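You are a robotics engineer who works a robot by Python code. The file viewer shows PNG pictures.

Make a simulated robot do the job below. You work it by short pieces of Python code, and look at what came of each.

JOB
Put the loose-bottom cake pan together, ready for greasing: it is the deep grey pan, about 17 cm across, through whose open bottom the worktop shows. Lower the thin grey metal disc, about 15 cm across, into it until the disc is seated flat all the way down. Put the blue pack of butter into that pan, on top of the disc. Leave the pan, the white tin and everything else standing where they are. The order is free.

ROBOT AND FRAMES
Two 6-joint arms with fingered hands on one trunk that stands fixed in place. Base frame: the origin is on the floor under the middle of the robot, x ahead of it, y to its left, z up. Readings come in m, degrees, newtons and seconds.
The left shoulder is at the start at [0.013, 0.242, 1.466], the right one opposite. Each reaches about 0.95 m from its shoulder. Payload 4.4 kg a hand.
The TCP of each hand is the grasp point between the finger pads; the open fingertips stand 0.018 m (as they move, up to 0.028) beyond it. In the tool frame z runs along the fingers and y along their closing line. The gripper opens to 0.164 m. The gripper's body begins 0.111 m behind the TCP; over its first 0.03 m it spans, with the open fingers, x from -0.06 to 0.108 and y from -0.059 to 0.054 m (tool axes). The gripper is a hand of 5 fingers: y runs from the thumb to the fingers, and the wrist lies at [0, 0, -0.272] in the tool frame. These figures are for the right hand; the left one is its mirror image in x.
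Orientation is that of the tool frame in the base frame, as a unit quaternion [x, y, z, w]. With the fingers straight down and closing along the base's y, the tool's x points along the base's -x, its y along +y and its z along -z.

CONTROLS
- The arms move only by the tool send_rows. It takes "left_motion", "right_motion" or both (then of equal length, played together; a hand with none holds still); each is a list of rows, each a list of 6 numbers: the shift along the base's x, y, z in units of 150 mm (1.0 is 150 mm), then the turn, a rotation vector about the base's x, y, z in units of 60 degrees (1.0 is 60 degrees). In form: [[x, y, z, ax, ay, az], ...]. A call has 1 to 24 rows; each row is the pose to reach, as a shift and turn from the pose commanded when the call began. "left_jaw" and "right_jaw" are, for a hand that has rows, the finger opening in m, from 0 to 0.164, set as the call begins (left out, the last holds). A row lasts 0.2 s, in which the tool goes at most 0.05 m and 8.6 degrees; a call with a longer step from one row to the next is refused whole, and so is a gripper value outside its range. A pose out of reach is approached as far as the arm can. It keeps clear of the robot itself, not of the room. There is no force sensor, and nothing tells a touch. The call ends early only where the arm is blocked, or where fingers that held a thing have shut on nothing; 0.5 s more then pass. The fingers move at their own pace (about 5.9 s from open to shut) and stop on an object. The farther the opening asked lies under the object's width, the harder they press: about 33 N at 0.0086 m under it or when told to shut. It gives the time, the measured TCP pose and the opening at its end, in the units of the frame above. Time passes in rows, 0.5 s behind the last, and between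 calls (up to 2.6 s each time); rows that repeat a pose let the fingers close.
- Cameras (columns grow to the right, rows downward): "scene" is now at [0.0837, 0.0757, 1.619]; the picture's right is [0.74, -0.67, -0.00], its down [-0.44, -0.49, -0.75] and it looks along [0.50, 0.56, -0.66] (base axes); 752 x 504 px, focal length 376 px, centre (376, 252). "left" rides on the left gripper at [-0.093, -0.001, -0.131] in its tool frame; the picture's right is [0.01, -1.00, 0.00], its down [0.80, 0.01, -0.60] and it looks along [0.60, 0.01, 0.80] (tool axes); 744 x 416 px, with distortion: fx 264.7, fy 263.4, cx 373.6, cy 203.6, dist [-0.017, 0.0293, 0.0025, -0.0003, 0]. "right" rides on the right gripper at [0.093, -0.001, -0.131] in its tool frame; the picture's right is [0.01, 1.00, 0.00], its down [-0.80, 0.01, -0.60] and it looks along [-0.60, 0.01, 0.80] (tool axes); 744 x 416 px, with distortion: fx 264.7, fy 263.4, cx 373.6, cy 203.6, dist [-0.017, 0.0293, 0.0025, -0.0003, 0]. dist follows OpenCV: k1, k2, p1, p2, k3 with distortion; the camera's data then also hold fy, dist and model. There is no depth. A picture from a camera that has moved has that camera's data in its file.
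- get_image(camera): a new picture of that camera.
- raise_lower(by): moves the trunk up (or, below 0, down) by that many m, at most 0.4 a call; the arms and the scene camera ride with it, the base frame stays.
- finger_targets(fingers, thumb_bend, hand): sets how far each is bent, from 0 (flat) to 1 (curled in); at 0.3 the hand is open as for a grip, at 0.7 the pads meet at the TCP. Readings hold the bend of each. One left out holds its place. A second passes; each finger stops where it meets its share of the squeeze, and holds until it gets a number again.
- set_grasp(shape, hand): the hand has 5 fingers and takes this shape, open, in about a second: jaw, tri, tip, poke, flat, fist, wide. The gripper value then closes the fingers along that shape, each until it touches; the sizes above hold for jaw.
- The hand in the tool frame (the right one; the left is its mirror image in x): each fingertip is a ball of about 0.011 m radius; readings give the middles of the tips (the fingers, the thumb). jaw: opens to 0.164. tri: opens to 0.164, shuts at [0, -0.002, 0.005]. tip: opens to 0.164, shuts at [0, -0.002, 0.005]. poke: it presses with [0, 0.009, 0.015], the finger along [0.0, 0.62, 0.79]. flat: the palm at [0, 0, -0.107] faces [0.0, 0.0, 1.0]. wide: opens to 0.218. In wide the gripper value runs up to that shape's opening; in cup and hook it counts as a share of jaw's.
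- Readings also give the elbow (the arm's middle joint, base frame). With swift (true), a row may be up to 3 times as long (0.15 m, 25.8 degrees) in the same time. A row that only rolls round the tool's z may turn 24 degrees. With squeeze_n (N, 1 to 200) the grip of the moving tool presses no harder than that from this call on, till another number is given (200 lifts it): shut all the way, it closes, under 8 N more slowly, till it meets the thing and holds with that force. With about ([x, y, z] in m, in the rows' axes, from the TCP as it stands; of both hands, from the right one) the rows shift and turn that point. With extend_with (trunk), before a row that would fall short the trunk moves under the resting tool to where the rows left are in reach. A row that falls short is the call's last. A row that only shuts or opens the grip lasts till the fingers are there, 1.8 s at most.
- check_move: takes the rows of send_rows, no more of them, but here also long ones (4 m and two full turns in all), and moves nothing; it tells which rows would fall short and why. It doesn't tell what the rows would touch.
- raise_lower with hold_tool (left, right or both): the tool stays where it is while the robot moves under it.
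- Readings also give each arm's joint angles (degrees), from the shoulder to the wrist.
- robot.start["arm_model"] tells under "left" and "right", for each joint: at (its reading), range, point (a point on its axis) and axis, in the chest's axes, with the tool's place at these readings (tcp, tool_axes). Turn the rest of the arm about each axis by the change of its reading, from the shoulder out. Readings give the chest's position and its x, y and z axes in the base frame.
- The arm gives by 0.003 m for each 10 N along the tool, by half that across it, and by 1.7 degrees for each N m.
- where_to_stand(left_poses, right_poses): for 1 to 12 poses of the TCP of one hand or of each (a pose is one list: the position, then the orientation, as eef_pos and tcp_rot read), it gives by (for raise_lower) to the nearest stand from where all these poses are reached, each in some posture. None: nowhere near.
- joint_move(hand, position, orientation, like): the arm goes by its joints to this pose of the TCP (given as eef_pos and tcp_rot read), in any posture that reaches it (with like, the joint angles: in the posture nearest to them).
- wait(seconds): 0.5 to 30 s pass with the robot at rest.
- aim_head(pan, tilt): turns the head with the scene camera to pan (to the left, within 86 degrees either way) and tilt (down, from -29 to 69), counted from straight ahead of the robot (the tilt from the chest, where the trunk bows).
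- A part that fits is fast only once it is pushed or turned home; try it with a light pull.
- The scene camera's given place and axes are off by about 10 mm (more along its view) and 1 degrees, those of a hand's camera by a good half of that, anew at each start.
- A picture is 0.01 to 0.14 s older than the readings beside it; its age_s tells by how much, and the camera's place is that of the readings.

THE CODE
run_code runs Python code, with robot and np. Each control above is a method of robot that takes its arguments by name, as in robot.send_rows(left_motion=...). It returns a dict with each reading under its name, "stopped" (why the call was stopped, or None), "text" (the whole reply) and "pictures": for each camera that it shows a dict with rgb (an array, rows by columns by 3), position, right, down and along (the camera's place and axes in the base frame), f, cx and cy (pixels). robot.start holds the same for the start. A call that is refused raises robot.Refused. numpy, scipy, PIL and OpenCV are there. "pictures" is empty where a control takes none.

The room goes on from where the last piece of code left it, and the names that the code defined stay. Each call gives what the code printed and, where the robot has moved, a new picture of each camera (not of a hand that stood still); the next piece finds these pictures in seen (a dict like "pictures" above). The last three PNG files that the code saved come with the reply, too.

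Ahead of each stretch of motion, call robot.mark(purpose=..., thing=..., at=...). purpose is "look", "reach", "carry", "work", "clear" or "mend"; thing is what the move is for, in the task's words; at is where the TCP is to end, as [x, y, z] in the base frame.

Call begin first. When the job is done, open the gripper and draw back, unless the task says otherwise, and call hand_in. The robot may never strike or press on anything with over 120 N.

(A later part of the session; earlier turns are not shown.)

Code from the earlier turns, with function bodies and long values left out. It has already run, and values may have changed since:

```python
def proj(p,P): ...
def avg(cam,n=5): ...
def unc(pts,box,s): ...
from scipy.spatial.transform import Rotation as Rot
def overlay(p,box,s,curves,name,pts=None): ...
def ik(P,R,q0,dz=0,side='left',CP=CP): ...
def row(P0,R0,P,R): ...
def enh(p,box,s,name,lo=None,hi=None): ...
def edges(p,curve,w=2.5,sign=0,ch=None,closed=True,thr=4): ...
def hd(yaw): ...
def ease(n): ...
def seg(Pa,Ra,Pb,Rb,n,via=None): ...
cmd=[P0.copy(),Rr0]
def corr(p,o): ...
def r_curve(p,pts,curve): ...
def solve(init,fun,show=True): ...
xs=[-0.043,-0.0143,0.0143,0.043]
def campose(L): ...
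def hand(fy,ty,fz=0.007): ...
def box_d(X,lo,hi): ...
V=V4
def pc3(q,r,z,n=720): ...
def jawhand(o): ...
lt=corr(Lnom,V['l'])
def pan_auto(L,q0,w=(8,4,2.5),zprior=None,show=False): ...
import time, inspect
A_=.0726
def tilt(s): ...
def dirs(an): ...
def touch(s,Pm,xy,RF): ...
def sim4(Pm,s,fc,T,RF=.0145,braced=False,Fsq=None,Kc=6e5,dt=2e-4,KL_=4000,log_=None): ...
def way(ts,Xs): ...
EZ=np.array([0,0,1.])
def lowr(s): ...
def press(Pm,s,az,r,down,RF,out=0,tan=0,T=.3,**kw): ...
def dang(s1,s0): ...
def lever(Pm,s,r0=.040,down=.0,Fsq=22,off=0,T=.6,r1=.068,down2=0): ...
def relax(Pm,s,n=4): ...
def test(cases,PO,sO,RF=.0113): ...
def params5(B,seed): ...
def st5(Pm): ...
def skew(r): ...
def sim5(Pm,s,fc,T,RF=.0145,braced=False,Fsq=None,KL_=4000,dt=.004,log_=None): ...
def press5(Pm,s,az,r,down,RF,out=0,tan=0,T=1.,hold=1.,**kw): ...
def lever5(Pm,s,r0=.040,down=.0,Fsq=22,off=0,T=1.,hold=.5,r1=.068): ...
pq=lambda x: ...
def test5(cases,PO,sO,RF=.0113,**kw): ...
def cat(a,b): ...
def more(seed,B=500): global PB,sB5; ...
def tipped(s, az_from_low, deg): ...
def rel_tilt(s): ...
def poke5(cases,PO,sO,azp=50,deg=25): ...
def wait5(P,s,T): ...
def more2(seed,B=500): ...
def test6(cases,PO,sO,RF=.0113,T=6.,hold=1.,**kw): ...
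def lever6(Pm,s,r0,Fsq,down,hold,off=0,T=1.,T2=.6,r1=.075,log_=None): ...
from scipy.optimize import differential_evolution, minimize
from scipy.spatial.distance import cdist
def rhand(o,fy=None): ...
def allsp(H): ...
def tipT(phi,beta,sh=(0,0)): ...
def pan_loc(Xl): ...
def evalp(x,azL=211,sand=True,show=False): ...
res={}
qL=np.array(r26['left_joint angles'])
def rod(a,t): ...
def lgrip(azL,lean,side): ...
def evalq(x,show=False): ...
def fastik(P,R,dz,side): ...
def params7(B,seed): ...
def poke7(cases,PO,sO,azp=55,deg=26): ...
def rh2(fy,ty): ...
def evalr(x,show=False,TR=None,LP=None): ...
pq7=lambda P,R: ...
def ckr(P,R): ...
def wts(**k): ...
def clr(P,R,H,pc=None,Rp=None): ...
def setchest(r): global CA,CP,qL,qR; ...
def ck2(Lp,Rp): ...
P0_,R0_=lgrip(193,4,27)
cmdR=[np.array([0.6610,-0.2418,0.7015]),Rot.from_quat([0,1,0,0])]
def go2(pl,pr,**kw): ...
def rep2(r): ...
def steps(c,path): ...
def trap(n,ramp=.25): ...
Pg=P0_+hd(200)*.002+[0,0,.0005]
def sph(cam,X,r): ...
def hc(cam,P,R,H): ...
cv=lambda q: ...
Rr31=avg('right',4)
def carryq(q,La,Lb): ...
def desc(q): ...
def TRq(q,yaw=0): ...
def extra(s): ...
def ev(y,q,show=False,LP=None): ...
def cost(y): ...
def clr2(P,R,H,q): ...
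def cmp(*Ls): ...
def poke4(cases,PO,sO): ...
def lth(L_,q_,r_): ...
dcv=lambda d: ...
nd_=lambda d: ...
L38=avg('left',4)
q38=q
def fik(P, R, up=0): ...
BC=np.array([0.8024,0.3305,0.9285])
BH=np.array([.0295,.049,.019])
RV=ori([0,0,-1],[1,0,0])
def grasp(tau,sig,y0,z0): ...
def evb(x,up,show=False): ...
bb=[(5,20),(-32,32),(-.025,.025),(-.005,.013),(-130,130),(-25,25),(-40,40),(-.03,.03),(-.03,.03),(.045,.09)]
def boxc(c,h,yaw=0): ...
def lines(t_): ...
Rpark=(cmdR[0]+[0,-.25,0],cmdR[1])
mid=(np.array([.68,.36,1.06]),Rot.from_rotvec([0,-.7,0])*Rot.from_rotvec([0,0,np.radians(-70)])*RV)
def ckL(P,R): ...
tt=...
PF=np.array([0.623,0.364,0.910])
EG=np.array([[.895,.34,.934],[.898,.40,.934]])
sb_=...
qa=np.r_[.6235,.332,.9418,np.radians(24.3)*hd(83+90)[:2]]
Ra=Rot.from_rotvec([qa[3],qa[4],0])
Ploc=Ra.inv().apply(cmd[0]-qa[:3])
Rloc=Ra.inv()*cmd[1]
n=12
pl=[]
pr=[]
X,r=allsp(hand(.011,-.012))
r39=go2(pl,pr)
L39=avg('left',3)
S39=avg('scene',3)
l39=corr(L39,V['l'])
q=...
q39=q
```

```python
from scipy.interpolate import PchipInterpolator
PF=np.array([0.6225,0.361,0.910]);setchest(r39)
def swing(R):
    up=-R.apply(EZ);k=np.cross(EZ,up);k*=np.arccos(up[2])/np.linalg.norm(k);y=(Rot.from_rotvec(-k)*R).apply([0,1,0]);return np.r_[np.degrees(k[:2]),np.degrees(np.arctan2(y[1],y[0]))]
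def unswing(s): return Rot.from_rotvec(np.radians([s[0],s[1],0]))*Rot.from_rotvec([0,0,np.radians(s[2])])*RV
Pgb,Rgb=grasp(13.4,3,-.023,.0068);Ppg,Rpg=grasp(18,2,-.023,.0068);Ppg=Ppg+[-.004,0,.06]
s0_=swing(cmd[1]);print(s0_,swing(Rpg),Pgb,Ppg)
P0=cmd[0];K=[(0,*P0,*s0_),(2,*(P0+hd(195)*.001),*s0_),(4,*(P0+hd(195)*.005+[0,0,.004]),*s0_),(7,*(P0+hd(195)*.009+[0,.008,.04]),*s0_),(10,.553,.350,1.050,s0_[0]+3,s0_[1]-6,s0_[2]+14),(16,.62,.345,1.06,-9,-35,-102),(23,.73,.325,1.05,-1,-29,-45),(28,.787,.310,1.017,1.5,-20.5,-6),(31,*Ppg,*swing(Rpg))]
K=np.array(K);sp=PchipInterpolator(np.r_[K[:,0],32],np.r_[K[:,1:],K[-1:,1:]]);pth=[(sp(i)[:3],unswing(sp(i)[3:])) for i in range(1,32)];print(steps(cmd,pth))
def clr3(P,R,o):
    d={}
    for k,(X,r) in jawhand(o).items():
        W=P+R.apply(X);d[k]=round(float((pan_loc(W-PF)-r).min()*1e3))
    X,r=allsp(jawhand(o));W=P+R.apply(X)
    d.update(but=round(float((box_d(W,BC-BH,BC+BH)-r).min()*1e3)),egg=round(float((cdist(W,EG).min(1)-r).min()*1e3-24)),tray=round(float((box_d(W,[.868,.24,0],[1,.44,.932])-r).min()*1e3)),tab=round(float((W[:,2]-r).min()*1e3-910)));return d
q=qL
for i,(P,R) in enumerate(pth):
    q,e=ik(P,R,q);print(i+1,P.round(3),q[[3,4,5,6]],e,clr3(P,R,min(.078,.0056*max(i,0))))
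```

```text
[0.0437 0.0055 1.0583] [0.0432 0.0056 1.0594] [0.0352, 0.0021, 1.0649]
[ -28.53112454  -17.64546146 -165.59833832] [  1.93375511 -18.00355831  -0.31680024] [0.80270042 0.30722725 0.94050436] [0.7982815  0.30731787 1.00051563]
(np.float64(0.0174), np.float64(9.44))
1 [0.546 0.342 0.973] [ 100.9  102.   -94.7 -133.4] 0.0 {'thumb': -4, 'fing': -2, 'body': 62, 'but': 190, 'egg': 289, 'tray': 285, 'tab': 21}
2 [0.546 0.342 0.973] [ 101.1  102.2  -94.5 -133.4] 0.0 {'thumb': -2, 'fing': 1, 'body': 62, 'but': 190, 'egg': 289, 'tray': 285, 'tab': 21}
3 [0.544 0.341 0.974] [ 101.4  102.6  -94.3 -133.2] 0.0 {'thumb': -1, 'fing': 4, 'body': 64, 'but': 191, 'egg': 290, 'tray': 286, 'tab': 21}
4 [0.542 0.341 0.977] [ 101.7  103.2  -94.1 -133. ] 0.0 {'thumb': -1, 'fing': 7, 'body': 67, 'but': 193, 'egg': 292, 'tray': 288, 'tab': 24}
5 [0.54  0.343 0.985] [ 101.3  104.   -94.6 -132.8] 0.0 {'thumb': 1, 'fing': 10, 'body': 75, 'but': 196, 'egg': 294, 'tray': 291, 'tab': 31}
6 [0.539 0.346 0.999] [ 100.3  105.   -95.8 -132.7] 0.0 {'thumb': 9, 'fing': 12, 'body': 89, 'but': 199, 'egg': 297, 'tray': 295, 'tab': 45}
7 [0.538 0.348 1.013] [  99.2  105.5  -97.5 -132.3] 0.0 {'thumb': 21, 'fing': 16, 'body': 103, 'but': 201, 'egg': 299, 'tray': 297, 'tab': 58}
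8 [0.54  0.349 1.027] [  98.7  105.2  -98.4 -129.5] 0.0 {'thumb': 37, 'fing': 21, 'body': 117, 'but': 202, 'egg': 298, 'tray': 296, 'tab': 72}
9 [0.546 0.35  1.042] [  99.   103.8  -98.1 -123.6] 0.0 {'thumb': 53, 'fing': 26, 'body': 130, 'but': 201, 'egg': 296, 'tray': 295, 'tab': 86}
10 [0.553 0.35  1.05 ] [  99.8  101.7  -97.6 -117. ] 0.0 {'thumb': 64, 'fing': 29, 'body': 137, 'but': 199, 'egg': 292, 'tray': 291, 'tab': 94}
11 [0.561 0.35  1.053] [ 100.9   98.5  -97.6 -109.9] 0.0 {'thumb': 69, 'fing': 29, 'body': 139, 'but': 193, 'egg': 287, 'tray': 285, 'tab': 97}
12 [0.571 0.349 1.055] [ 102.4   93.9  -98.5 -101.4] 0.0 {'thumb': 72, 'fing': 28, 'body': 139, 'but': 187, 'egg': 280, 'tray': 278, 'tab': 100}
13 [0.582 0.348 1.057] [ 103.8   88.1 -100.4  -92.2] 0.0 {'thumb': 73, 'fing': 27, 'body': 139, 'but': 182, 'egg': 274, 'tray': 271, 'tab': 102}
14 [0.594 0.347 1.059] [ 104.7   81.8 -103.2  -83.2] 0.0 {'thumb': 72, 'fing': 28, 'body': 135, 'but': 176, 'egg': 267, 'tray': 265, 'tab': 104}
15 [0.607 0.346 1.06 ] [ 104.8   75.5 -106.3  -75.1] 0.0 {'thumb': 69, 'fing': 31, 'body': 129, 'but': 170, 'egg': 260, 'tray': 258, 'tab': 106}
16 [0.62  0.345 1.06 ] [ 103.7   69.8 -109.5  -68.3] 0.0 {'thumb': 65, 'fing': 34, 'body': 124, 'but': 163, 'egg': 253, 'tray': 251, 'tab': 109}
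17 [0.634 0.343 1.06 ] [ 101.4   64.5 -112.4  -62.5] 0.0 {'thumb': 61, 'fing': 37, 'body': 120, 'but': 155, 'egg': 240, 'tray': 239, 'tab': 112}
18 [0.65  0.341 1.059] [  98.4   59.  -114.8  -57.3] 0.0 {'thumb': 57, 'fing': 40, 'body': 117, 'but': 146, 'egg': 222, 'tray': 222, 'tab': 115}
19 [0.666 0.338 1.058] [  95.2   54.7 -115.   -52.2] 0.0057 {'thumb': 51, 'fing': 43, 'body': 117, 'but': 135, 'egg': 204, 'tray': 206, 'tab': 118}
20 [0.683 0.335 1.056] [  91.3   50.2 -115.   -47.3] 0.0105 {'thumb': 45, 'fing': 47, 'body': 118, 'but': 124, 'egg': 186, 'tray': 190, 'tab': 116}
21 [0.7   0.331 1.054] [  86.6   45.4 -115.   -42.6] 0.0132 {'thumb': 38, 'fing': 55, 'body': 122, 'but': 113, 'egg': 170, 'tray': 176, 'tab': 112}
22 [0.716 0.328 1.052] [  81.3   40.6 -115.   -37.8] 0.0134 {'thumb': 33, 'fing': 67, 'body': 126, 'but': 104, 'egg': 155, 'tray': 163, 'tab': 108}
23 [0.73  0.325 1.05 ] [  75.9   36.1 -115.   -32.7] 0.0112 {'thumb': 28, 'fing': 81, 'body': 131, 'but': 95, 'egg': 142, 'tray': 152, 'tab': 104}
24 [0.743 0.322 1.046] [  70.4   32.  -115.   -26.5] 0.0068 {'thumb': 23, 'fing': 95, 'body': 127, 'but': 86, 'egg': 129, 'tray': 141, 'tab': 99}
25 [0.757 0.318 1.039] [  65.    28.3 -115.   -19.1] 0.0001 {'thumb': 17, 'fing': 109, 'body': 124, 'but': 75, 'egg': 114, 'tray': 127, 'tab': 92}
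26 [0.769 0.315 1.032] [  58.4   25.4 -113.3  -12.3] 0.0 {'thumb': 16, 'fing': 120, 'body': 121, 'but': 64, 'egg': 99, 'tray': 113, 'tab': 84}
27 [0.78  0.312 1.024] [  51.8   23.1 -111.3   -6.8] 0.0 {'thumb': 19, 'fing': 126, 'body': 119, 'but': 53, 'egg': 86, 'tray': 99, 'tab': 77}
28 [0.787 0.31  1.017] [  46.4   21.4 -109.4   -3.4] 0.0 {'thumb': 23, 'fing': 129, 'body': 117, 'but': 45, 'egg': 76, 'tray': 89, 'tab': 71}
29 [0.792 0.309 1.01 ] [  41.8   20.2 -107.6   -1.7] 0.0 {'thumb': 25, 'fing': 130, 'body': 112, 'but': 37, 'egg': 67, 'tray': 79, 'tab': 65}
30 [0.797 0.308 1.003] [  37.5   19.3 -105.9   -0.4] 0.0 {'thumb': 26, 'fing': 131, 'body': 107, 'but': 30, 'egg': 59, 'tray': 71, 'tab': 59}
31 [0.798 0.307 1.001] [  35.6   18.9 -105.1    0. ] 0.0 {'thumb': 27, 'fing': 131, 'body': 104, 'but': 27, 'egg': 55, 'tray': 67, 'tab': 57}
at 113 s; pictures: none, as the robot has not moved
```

```python
K=[(0,*P0,*s0_),(2,*(P0+hd(195)*.0003),*s0_),(4,*(P0+hd(195)*.003+[0,0,.004]),*s0_),(7,*(P0+hd(195)*.007+[0,.008,.04]),*s0_),(10,.553,.350,1.050,s0_[0]+3,s0_[1]-6,s0_[2]+14),(17,.62,.345,1.06,-9,-38,-102),(24,.73,.325,1.053,-1,-33.5,-47),(30,.787,.310,1.019,1.5,-21,-6),(33,*Ppg,*swing(Rpg))]
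K=np.array(K);sp=PchipInterpolator(np.r_[K[:,0],34],np.r_[K[:,1:],K[-1:,1:]]);pth=[(sp(i)[:3],unswing(sp(i)[3:])) for i in range(1,34)];print(steps(cmd,pth))
def camat(P,R):
    c=dict(lt);c['position']=P+R.apply(lt['position'])
    for k in ('right','down','along'): c[k]=R.apply(lt[k])
    return c
q=qL;E_=pc3(np.r_[PF,0,0],A_,.003,72)
for i,(P,R) in enumerate(pth):
    q,e=ik(P,R,q);c=camat(P,R);uv=proj(c,E_);t=(.985-E_[:,2])/(c['position'][2]-E_[:,2]);X=E_+(c['position']-E_)*t[:,None];vis=(np.linalg.norm((X-PF)[:,:2],axis=1)<.077)&(uv[:,1]>0)&(uv[:,0]>0)&(uv[:,0]<744)
    print(i+1,q[5],e,min(clr3(P,R,min(.078,.0056*max(i,0))).values()),vis.mean().round(2),end=' | ')
print(lines(robot.check_move(left_motion=[row(*cmd,*x) for x in pth[:24]])['text']))
```

```text
(np.float64(0.018), np.float64(8.31))
1 -94.7 0.0 -4 0.0 | 2 -94.7 0.0 -1 0.0 | 3 -94.6 0.0 0 0.0 | 4 -94.5 0.0 1 0.07 | 5 -95.0 0.0 3 0.22 | 6 -96.3 0.0 10 0.32 | 7 -98.0 0.0 15 0.38 | 8 -98.8 0.0 20 0.42 | 9 -98.5 0.0 25 0.44 | 10 -97.6 0.0 29 0.46 | 11 -96.7 0.0 29 0.46 | 12 -96.2 0.0 28 0.46 | 13 -96.4 0.0 26 0.47 | 14 -97.4 0.0 26 0.49 | 15 -99.4 0.0 27 0.5 | 16 -102.1 0.0 29 0.5 | 17 -105.2 0.0 32 0.47 | 18 -108.3 0.0 35 0.44 | 19 -111.1 0.0 38 0.4 | 20 -113.2 0.0 42 0.38 | 21 -114.4 0.0 45 0.36 | 22 -115.0 0.0 39 0.35 | 23 -115.0 0.0 33 0.38 | 24 -114.7 0.0 30 0.39 | 25 -114.4 0.0 25 0.39 | 26 -114.1 0.0 21 0.35 | 27 -113.4 0.0 18 0.33 | 28 -112.4 0.0 18 0.32 | 29 -111.0 0.0 21 0.31 | 30 -109.5 0.0 24 0.32 | 31 -107.8 0.0 25 0.31 | 32 -106.0 0.0 26 0.31 | 33 -105.1 0.0 27 0.29 | ['every row is in reach']
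at 113 s; pictures: scene
```

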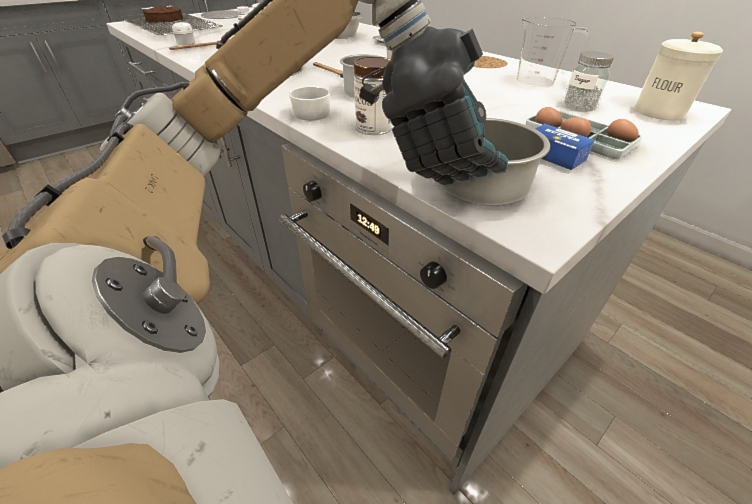

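```python
K[5,5]=-39.5;K[6,5]=-35.5;sp=PchipInterpolator(np.r_[K[:,0],34],np.r_[K[:,1:],K[-1:,1:]]);pth=[(sp(i)[:3],unswing(sp(i)[3:])) for i in range(1,34)];print(steps(cmd,pth))
robot.mark(purpose='clear',thing='cake pan',at=pth[13][0].tolist())
r40=go2(pth[:14],None,left_jaw=0.078)
L40=avg('left',5);l40=corr(L40,V['l']);S40=avg('scene',3)
enh(L40,(200,0,600,220),4,'a.png')
```

```text
(np.float64(0.018), np.float64(8.42))
stopped None t 118.8 pos [0.5868, 0.3505, 1.0592] w 0.0767 bend [0.51, 0.51] q [51.1, 75.8, 0.0, 107.8, 87.2, -95.0, -87.2]
 tips [[-0.0435, 0.05, 0.0063], [-0.0136, 0.0501, 0.0061], [0.0138, 0.0502, 0.0058], [0.0427, 0.05, 0.0064], [0.0004, -0.0535, 0.0031]]
 err mm [0.6 2.4 1. ] deg [0.2  0.02 0.14] chest [0.0352, 0.002, 1.0649]
RIGHT [0.6486, -0.0588, 1.0191] w 0.1089 [0.44, 0.44] [51.9, 29.5, 0.0, 78.2, 110.4, -79.9, -33.2] 
 tips [[0.0437, 0.0645, 0.0072], [0.0144, 0.0646, 0.0068], [-0.0142, 0.0653, 0.0065], [-0.0436, 0.0646, 0.0067], [-0.0004, -0.0676, 0.0036]] 
 err mm [-0.2  1.8  2.2] deg [0.05 0.2  0.21]
at 119 s; pictures: scene, left, a.png
```

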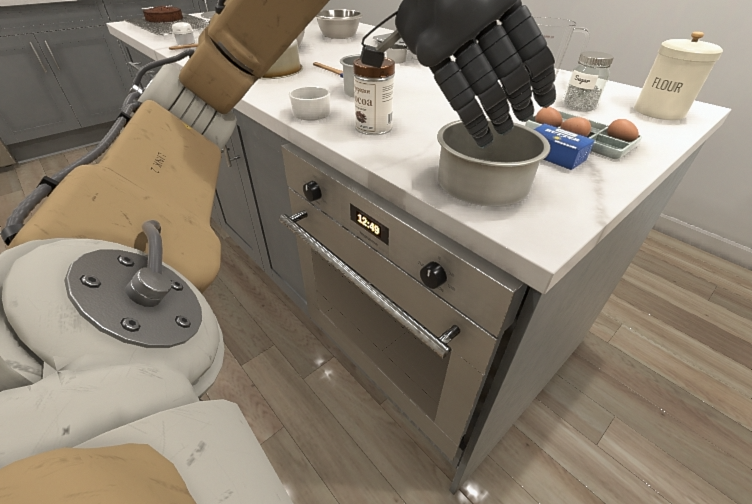

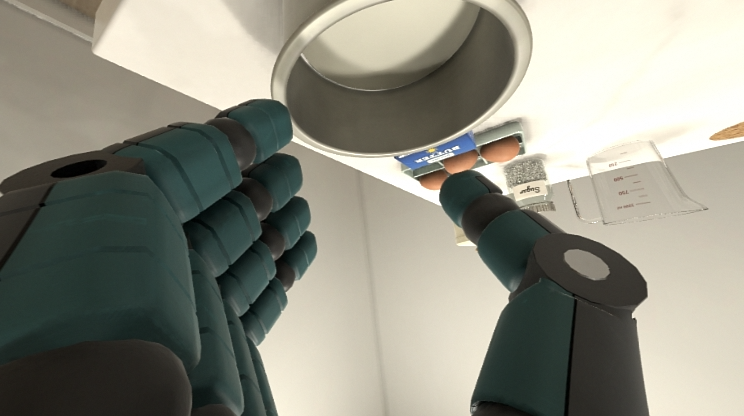

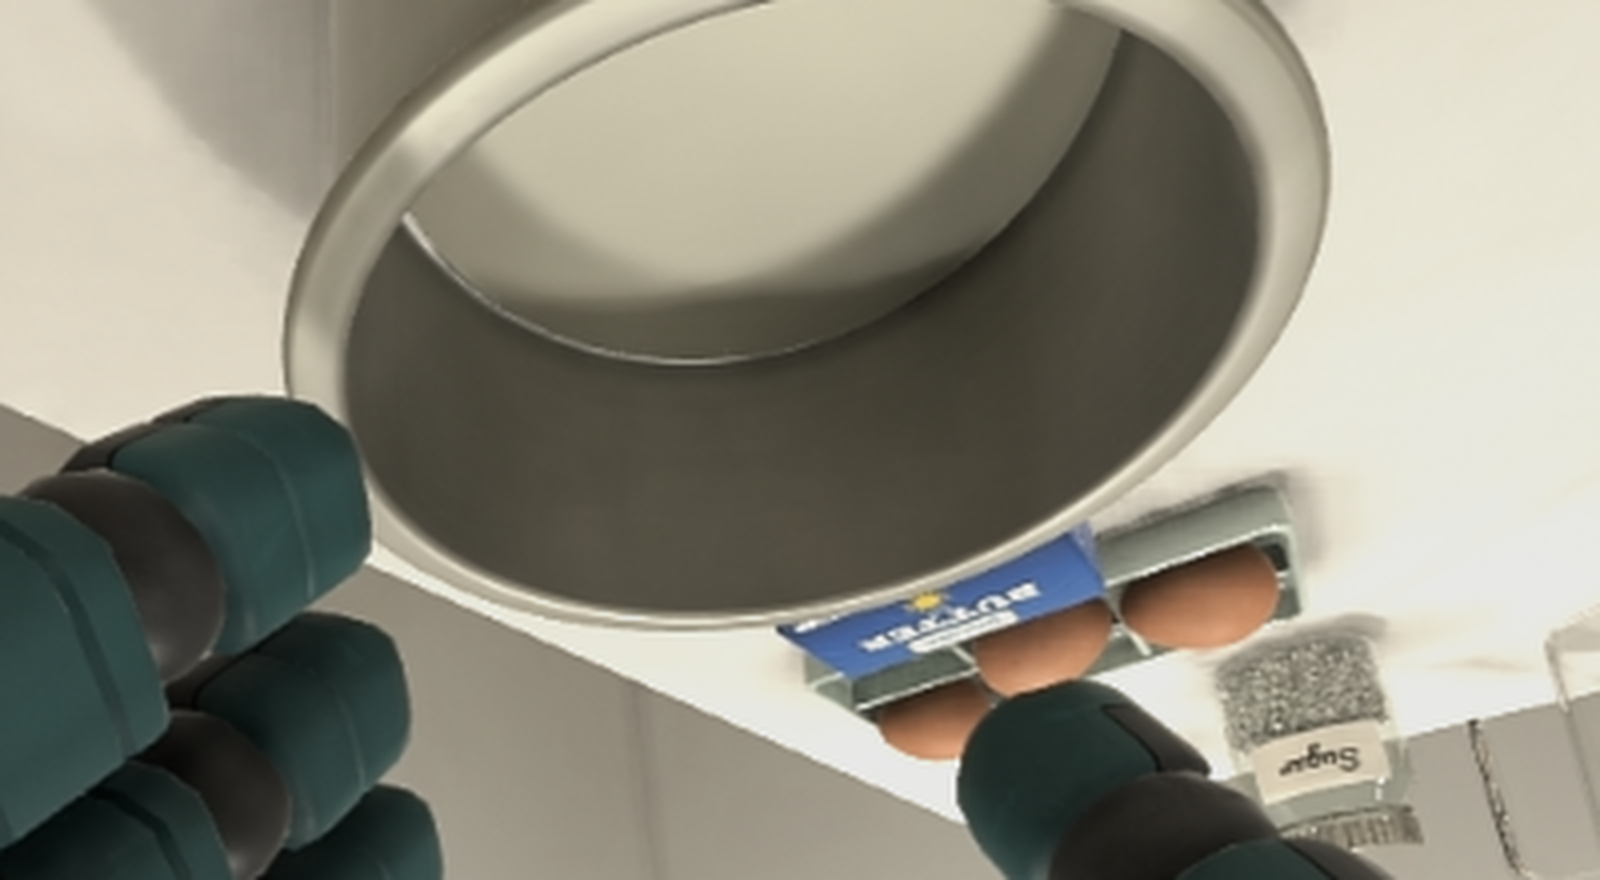

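```python
q40,_=pan_auto(L40,np.r_[PF-[.002,.001,-.0015],0.005,-.02],w=(8,5,3,2),show=True);desc(q40)
box=(200,0,600,220);dsk=unc([(412,218),(440,255),(490,298),(550,333),(620,353),(700,360),(780,352),(860,325),(930,288),(990,243),(1045,183),(1090,112),(1120,38)],box,4)
Rq=Rot.from_rotvec([q40[3],q40[4],0]);dcv=lambda d:q40[:3]+Rq.apply(pc3(d,A_,0))
d40=solve({'d':[0,0,.003,0,0]},lambda W:{'e':r_curve(l40,dsk,dcv(W['d'])),'c':W['d'][:2]*500})['d'];print('tilt',np.degrees(np.hypot(*d40[3:])),'edge z',pc3(d40,A_,0)[:,2].min(),pc3(d40,A_,0)[:,2].max())
overlay(l40,box,4,[pc3(q40,.0859,.0736,150),pc3(q40,.0777,.0726,150),pc3(q40,A_,.003,120)],'a.png')
```

```text
q [ 0.6203  0.3598  0.9102 -0.008   0.0021] +- [0.0006 0.0002 0.0003 0.0029 0.0039]
{'o': 0.92, 'i': 0.83}
centre [0.6203 0.3598 0.9102] tip 0.5 toward 75, lowest z 0.9096
d [ 0.0004  0.0014  0.0019  0.0283 -0.0028] +- [0.0019 0.0013 0.0011 0.0237 0.0239]
{'e': 0.16, 'c': 0.53}
tilt 1.6264941854010533 edge z -0.00018336450589961266 0.003937965750274983
at 119 s; pictures: a.png
```

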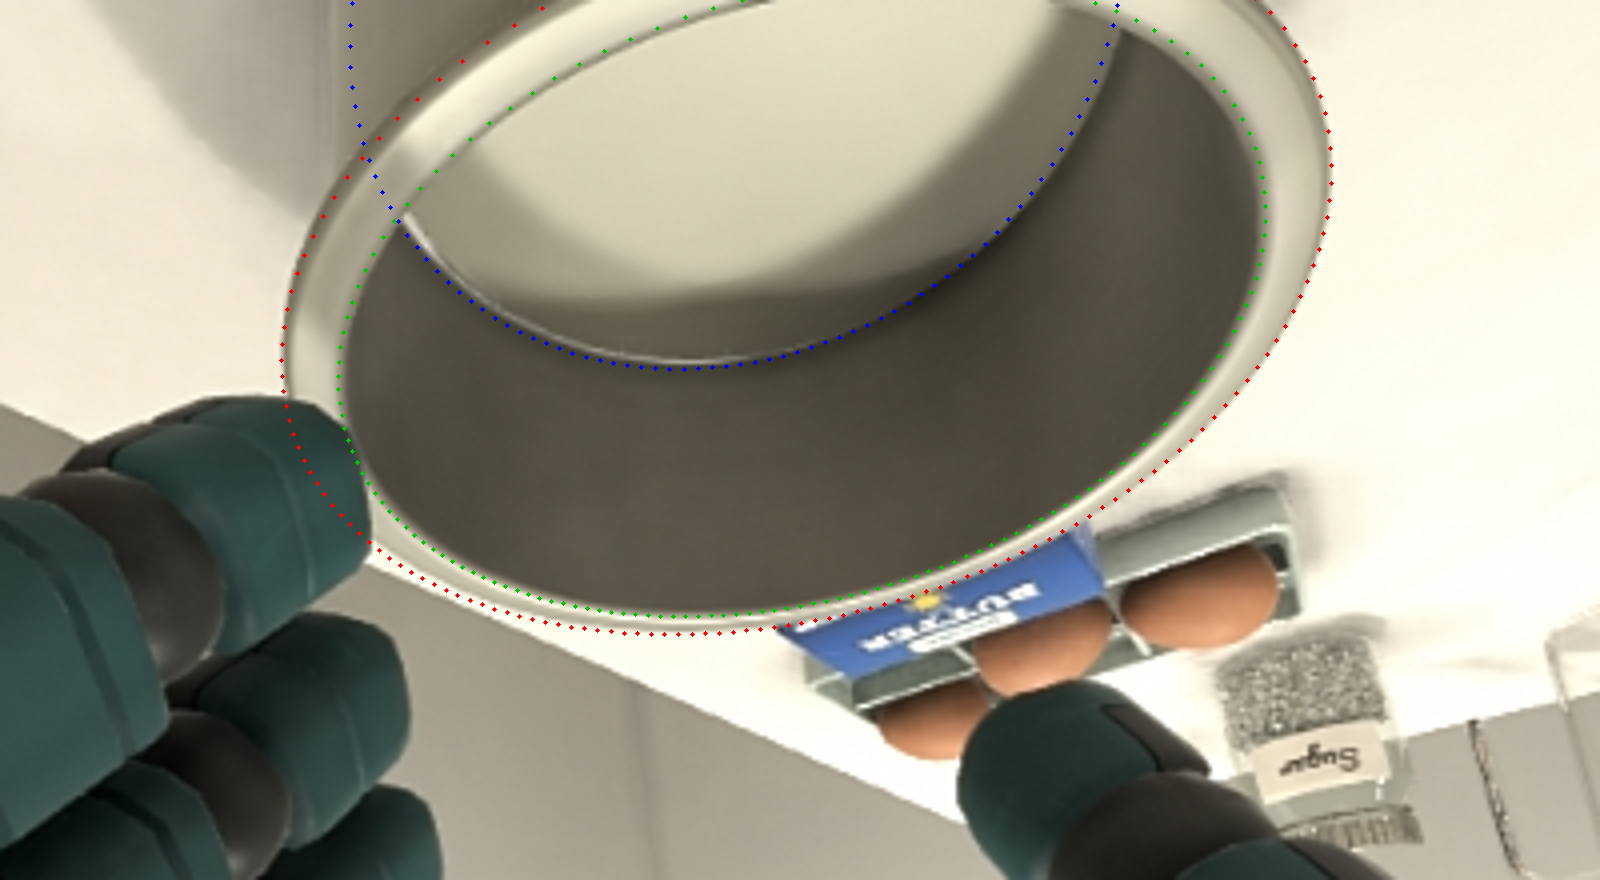

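```python
PF=np.array([0.621,0.360,0.910]);ts=np.r_[14.4,15.1,np.arange(16,34)];pl=[(sp(i)[:3],unswing(sp(i)[3:])) for i in ts]
t_=lines(robot.check_move(left_motion=[row(*cmd,*x) for x in pl])['text']);print(t_,steps(cmd,pl),min(min(clr3(*x,.078).values()) for x in pl))
if t_[0].startswith('every'):
    robot.mark(purpose='reach',thing='blue pack of butter',at=Pgb.tolist())
    r41=go2(pl,None)
    L41=avg('left',5);l41=corr(L41,V['l']);overlay(l41,(200,0,560,230),4,[boxc(BC,BH),sph(l41,EG,[.024]*2)],'a.png')
```

```text
['every row is in reach'] (np.float64(0.018), np.float64(8.42)) 18
stopped None t 123.3 pos [0.7991, 0.3067, 1.0006] w 0.0767 bend [0.51, 0.51] q [91.5, 29.4, 0.0, 37.6, 19.2, -106.5, 0.4]
 tips [[-0.0435, 0.05, 0.0063], [-0.0136, 0.0501, 0.0061], [0.0138, 0.0502, 0.0058], [0.0427, 0.05, 0.0064], [0.0004, -0.0535, 0.0031]]
 err mm [ 0.8 -0.6  0.1] deg [-0.04  0.42  0.07] chest [0.0365, 0.0003, 1.0646]
RIGHT [0.6477, -0.0606, 1.0185] w 0.1089 [0.44, 0.44] [51.7, 29.6, 0.0, 78.9, 110.5, -79.8, -32.8] 
 tips [[0.0437, 0.0645, 0.0072], [0.0144, 0.0646, 0.0068], [-0.0142, 0.0653, 0.0065], [-0.0436, 0.0646, 0.0067], [-0.0004, -0.0676, 0.0036]] 
 err mm [-1.1 -0.   1.6] deg [0.05 0.2  0.21]
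at 123 s; pictures: scene, left, a.png
```

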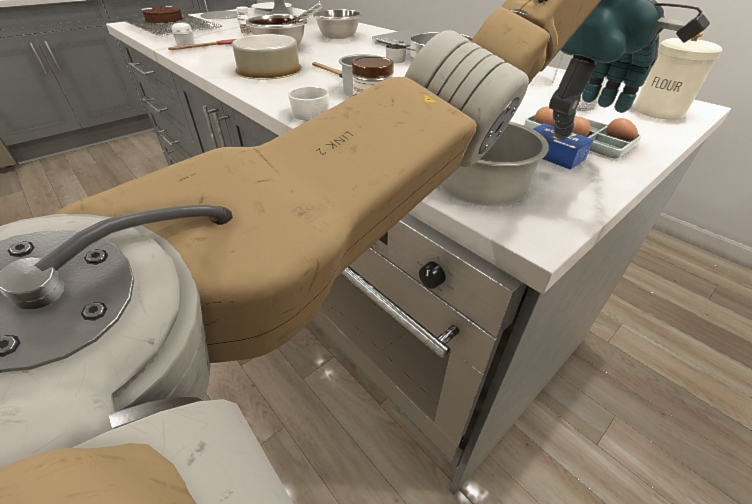

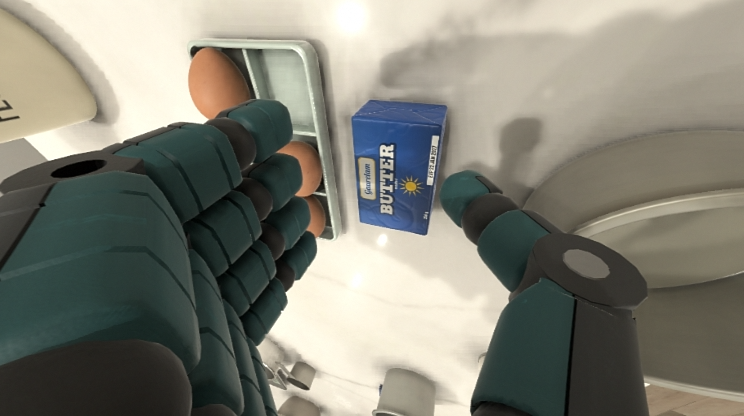

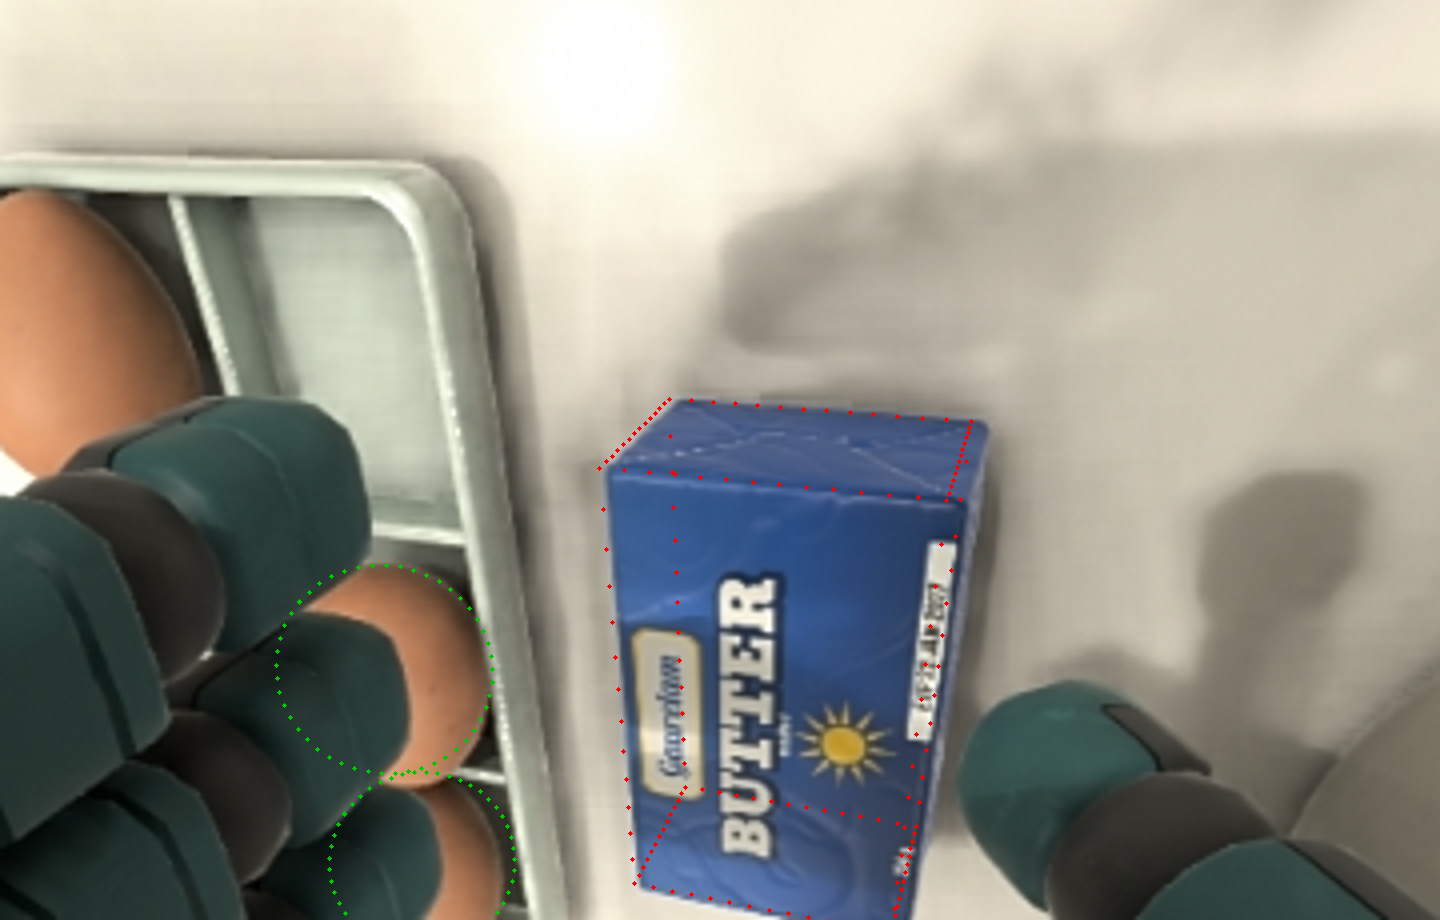

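```python
uvL=np.r_[unc([(677,399),(990,420),(605,470),(969,502),(639,887)],(200,0,560,230),4),[[426.5,235]]];sgL=np.array([(1,-1,-1),(-1,-1,-1),(1,-1,1),(-1,-1,1),(1,1,1),(-1,1,1)])
uv40=unc([(773,632),(848,680),(1105,592)],(200,0,600,220),4);sg40=np.array([(-1,-1,1),(1,-1,1),(1,1,1)])
uvR=unc([(193,170),(322,93),(155,455),(318,375),(330,615),(485,550)],(330,160,480,345),6);sgR=np.array([(-1,1,-1),(-1,1,1),(-1,-1,-1),(-1,-1,1),(1,-1,-1),(1,-1,1)])
cn=lambda W,sg:W['c']+Rot.from_rotvec([0,0,W['y'][0]]).apply(sg*W['h'])
Wb=solve({'c':BC,'h':BH,'y':[0.],'r':np.zeros(6)},lambda W:{'L':proj(l41,cn(W,sgL))-uvL,'L40':(proj(l40,cn(W,sg40))-uv40)*.6,'R':proj(corr(Rr31,W['r']),cn(W,sgR))-uvR,'pr':W['r']/[.004,.004,.006,.01,.01,.01],'t':[(W['c'][2]-W['h'][2]-.9098)/.001]})
BC,BH=Wb['c'],Wb['h']
Pgb,Rgb=grasp(13.0,2.5,-.022,.9352-BC[2]);print(Pgb,fik(Pgb,Rgb));print((Pgb+Rgb.apply(np.array([[xx,.042,.0065] for xx in xs]+[[0,-.045,.003]]))-BC*[1,1,0]).round(4),BC[2]+BH[2])
pl=seg(cmd[0],cmd[1],Pgb,Rgb,8,via=Pgb+[0,0,.03])
for x in pl: print(x[0].round(3),clr3(*x,.077))
print(lines(robot.check_move(left_motion=[row(*cmd,*x) for x in pl])['text']))
```

```text
c [0.7997 0.3299 0.9295] +- [0.0004 0.0007 0.0008]
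h [0.0304 0.0489 0.0196] +- [0.0003 0.0005 0.0004]
y [0.0033] +- [0.0061]
r [ 0.0004 -0.     -0.0044 -0.0018  0.0029 -0.001 ] +- [0.0026 0.0025 0.0041 0.0072 0.0074 0.0078]
{'L': 0.26, 'L40': 0.38, 'R': 0.25, 'pr': 0.34, 't': 0.06}
[0.80004128 0.30766897 0.94040432] (np.float64(34.91640658101618), 24.16517881127517, 99.56042561017145, np.float64(0.004887372467446305))
[[ 0.0427 -0.0653  0.9416]
 [ 0.0427 -0.0366  0.9429]
 [ 0.0427 -0.0081  0.9441]
 [ 0.0427  0.0206  0.9454]
 [-0.0428 -0.0217  0.9274]] 0.9490361137439323
[0.799 0.307 0.995] {'thumb': 26, 'fing': 132, 'body': 100, 'but': 20, 'egg': 51, 'tray': 62, 'tab': 52}
[0.799 0.307 0.988] {'thumb': 23, 'fing': 131, 'body': 94, 'but': 15, 'egg': 44, 'tray': 54, 'tab': 45}
[0.799 0.308 0.98 ] {'thumb': 20, 'fing': 131, 'body': 87, 'but': 9, 'egg': 37, 'tray': 45, 'tab': 37}
[0.8   0.308 0.97 ] {'thumb': 16, 'fing': 131, 'body': 79, 'but': 6, 'egg': 29, 'tray': 36, 'tab': 29}
[0.8   0.308 0.961] {'thumb': 13, 'fing': 126, 'body': 72, 'but': 6, 'egg': 23, 'tray': 27, 'tab': 20}
[0.8   0.308 0.953] {'thumb': 9, 'fing': 122, 'body': 65, 'but': 6, 'egg': 18, 'tray': 19, 'tab': 12}
[0.8   0.308 0.945] {'thumb': 8, 'fing': 118, 'body': 59, 'but': 6, 'egg': 14, 'tray': 13, 'tab': 6}
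[0.8   0.308 0.94 ] {'thumb': 8, 'fing': 116, 'body': 55, 'but': 6, 'egg': 13, 'tray': 10, 'tab': 1}
['every row is in reach']
at 123 s; pictures: scene
```

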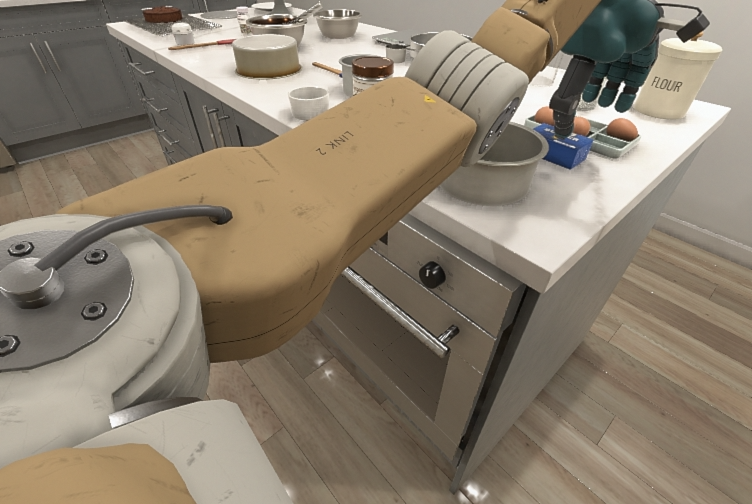

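```python
Pgb,Rgb=grasp(12.7,2.0,-.021,.9348-BC[2]);pl=seg(cmd[0],cmd[1],Pgb,Rgb,9,via=Pgb+[0,0,.024])
t_=lines(robot.check_move(left_motion=[row(*cmd,*x) for x in pl])['text']);print(t_)
if t_[0].startswith('every'):
    robot.mark(purpose='reach',thing='blue pack of butter',at=Pgb.tolist())
    r42=go2(pl,None)
    e_=np.array(r42['left_eef_pos'])-cmd[0]
    if not r42['stopped'] and np.abs(e_).max()<.003:
        r43=go2([(cmd[0],cmd[1])],None,left_jaw=0.04,squeeze_n=22)
    L43=avg('left',4);Rr43=avg('right',4);S43=avg('scene',4);enh(Rr43,(320,80,440,200),8,'a.png');enh(S43,(520,70,660,190),8,'b.png')
```

```text
['every row is in reach']
stopped None t 125.7 pos [0.8024, 0.3101, 0.9419] w 0.0767 bend [0.51, 0.51] q [103.1, 27.6, 0.0, 3.7, 15.4, -90.6, -5.4]
 tips [[-0.0435, 0.05, 0.0063], [-0.0136, 0.0501, 0.0061], [0.0138, 0.0502, 0.0058], [0.0427, 0.05, 0.0064], [0.0004, -0.0535, 0.0031]]
 err mm [2.3 1.4 1.9] deg [-0.22  1.17  0.14] chest [0.0359, -0.0003, 1.0633]
RIGHT [0.6481, -0.0609, 1.0185] w 0.1089 [0.44, 0.44] [51.8, 29.7, 0.0, 78.9, 110.5, -79.7, -32.7] 
 tips [[0.0437, 0.0645, 0.0072], [0.0144, 0.0646, 0.0068], [-0.0142, 0.0653, 0.0065], [-0.0436, 0.0646, 0.0067], [-0.0004, -0.0676, 0.0036]] 
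 err mm [-0.7 -0.3  1.6] deg [0.05 0.2  0.21]
stopped None t 127.2 pos [0.802, 0.3105, 0.9424] w 0.0581 bend [0.56, 0.55] q [103.8, 27.6, 0.0, 1.8, 15.2, -89.5, -5.7]
 tips [[-0.0434, 0.0387, 0.0067], [-0.0141, 0.0387, 0.007], [0.0144, 0.0391, 0.0075], [0.0427, 0.0396, 0.0066], [0.0003, -0.0428, 0.0028]]
 err mm [1.9 1.8 2.4] deg [-0.13  0.92  0.06] chest [0.0357, -0.0003, 1.0633]
RIGHT [0.6479, -0.0608, 1.0185] w 0.1089 [0.44, 0.44] [51.8, 29.7, 0.0, 78.9, 110.5, -79.7, -32.7] 
 tips [[0.0437, 0.0645, 0.0072], [0.0144, 0.0646, 0.0068], [-0.0142, 0.0653, 0.0065], [-0.0436, 0.0646, 0.0067], [-0.0004, -0.0676, 0.0036]] 
 err mm [-0.9 -0.2  1.6] deg [0.05 0.2  0.21]
at 127 s; pictures: scene, left, a.png, b.png
```

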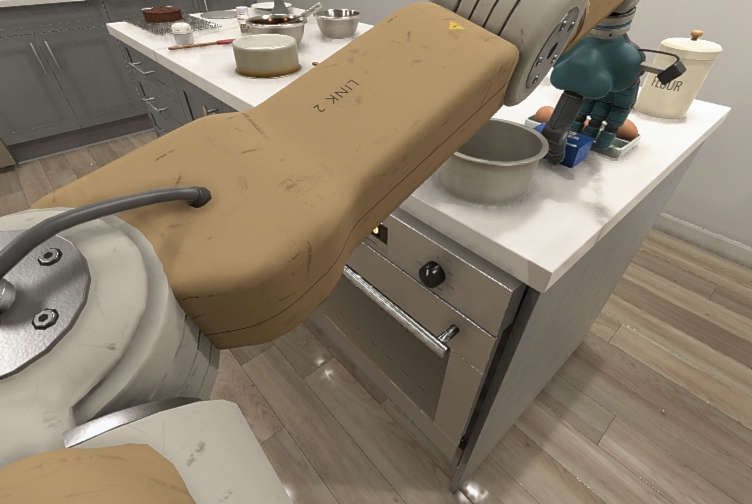

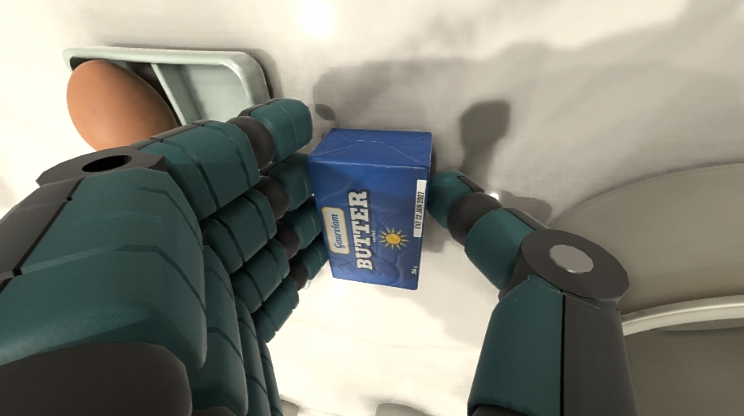

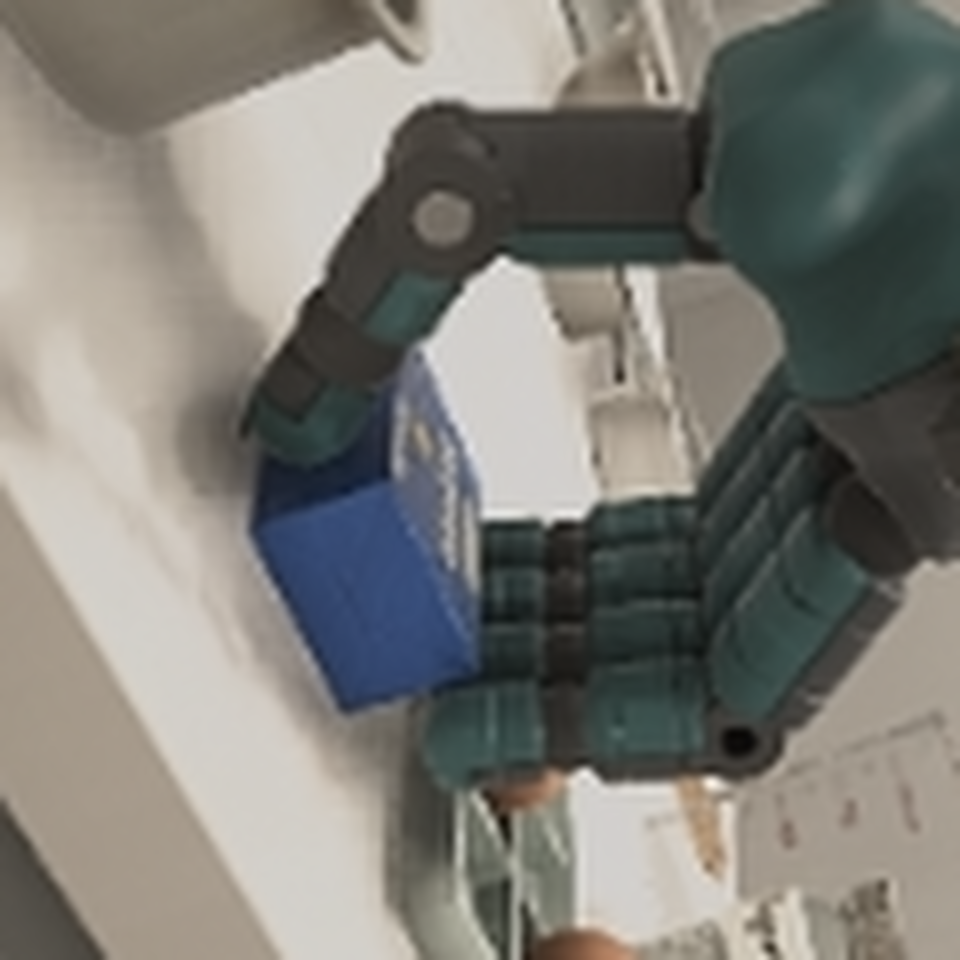

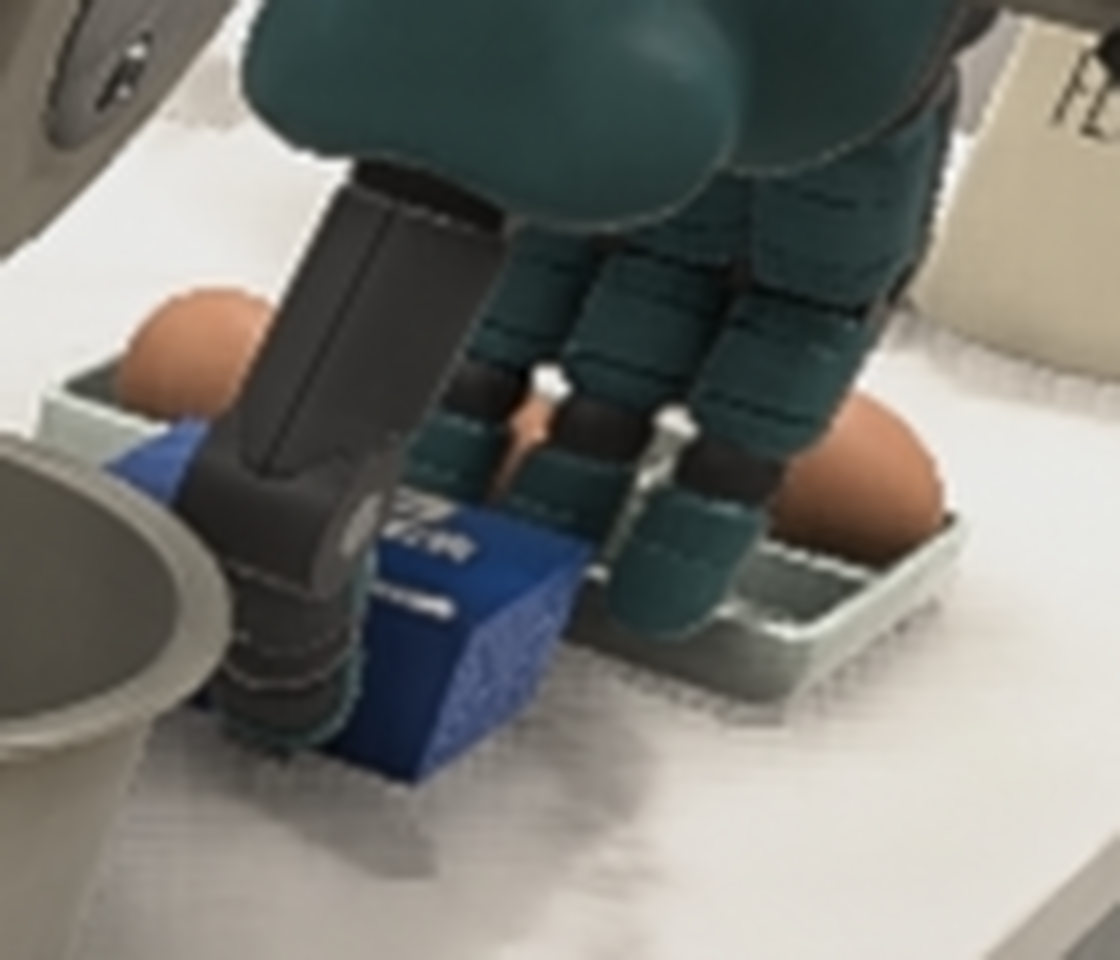

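```python
setchest(r43);l43=corr(L43,V['l']);P43,R43=campose(L43)
def bedges(b):
    Rb=Rot.from_rotvec(b[3:]);out=[]
    for a,c in [((1,-1,-1),(-1,-1,-1)),((1,-1,-1),(1,-1,1)),((-1,-1,-1),(-1,-1,1)),((1,1,1),(-1,1,1)),((1,-1,1),(1,1,1)),((-1,.3,1),(-1,1,1))]:
        out.append(b[:3]+Rb.apply(np.linspace(a,c,16)[2:-2]*BH))
    return out
def bfit(L,b0,ws=(6,4,2)):
    l=corr(L,V['l']);b=np.array(b0,float)
    for ww in ws:
        Es=[edges(l,c,ww,0,ch=[-.5,-.5,1],closed=False,thr=3) for c in bedges(b)]
        def f(W):
            o={}
            for i,(E,c) in enumerate(zip(Es,bedges(W['b']))):
                u=proj(l,c[[0,-1]]);t=(u[1]-u[0])/np.linalg.norm(u[1]-u[0]);o[i]=(E-u[0])@[t[1],-t[0]] if len(E) else [0]
            return o
        b=solve({'b':b},f,show=ww==ws[-1])['b']
    return b
b43=bfit(L43,np.r_[BC+[.002,0,0],0,0,0]);overlay(l43,(260,90,520,310),4,bedges(b43),'a.png')
print(Rot.from_rotvec(b43[3:]).inv().apply(P43+R43.apply(np.array(r43['left_fingertips']))-b43[:3]).round(4),BH)
for n_ in (1,6):
    pl=seg(cmd[0],cmd[1],Ppg,Rpg,n_);print(lines(robot.check_move(left_motion=[row(*cmd,*x) for x in pl])['text']))
```

```text
[0.0451 0.0037 1.058 ] [0.0445 0.0041 1.0582] [0.0357, -0.0003, 1.0633]
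b [0.8025 0.3309 0.9283 0.0052 0.0055 0.0232] +- [0.0002 0.0002 0.0004 0.0091 0.0108 0.0038]
{0: 0.12, 1: 0.23, 2: 0.22, 3: 0.17, 4: 0.36, 5: 0.16}
[[ 0.0374 -0.0656  0.0133]
 [ 0.0382 -0.0363  0.0137]
 [ 0.0394 -0.0078  0.014 ]
 [ 0.0404  0.0205  0.0157]
 [-0.0419 -0.0196  0.001 ]] [0.03036131 0.04894982 0.01958605]
['every row is in reach']
['every row is in reach']
at 127 s; pictures: scene, a.png
```

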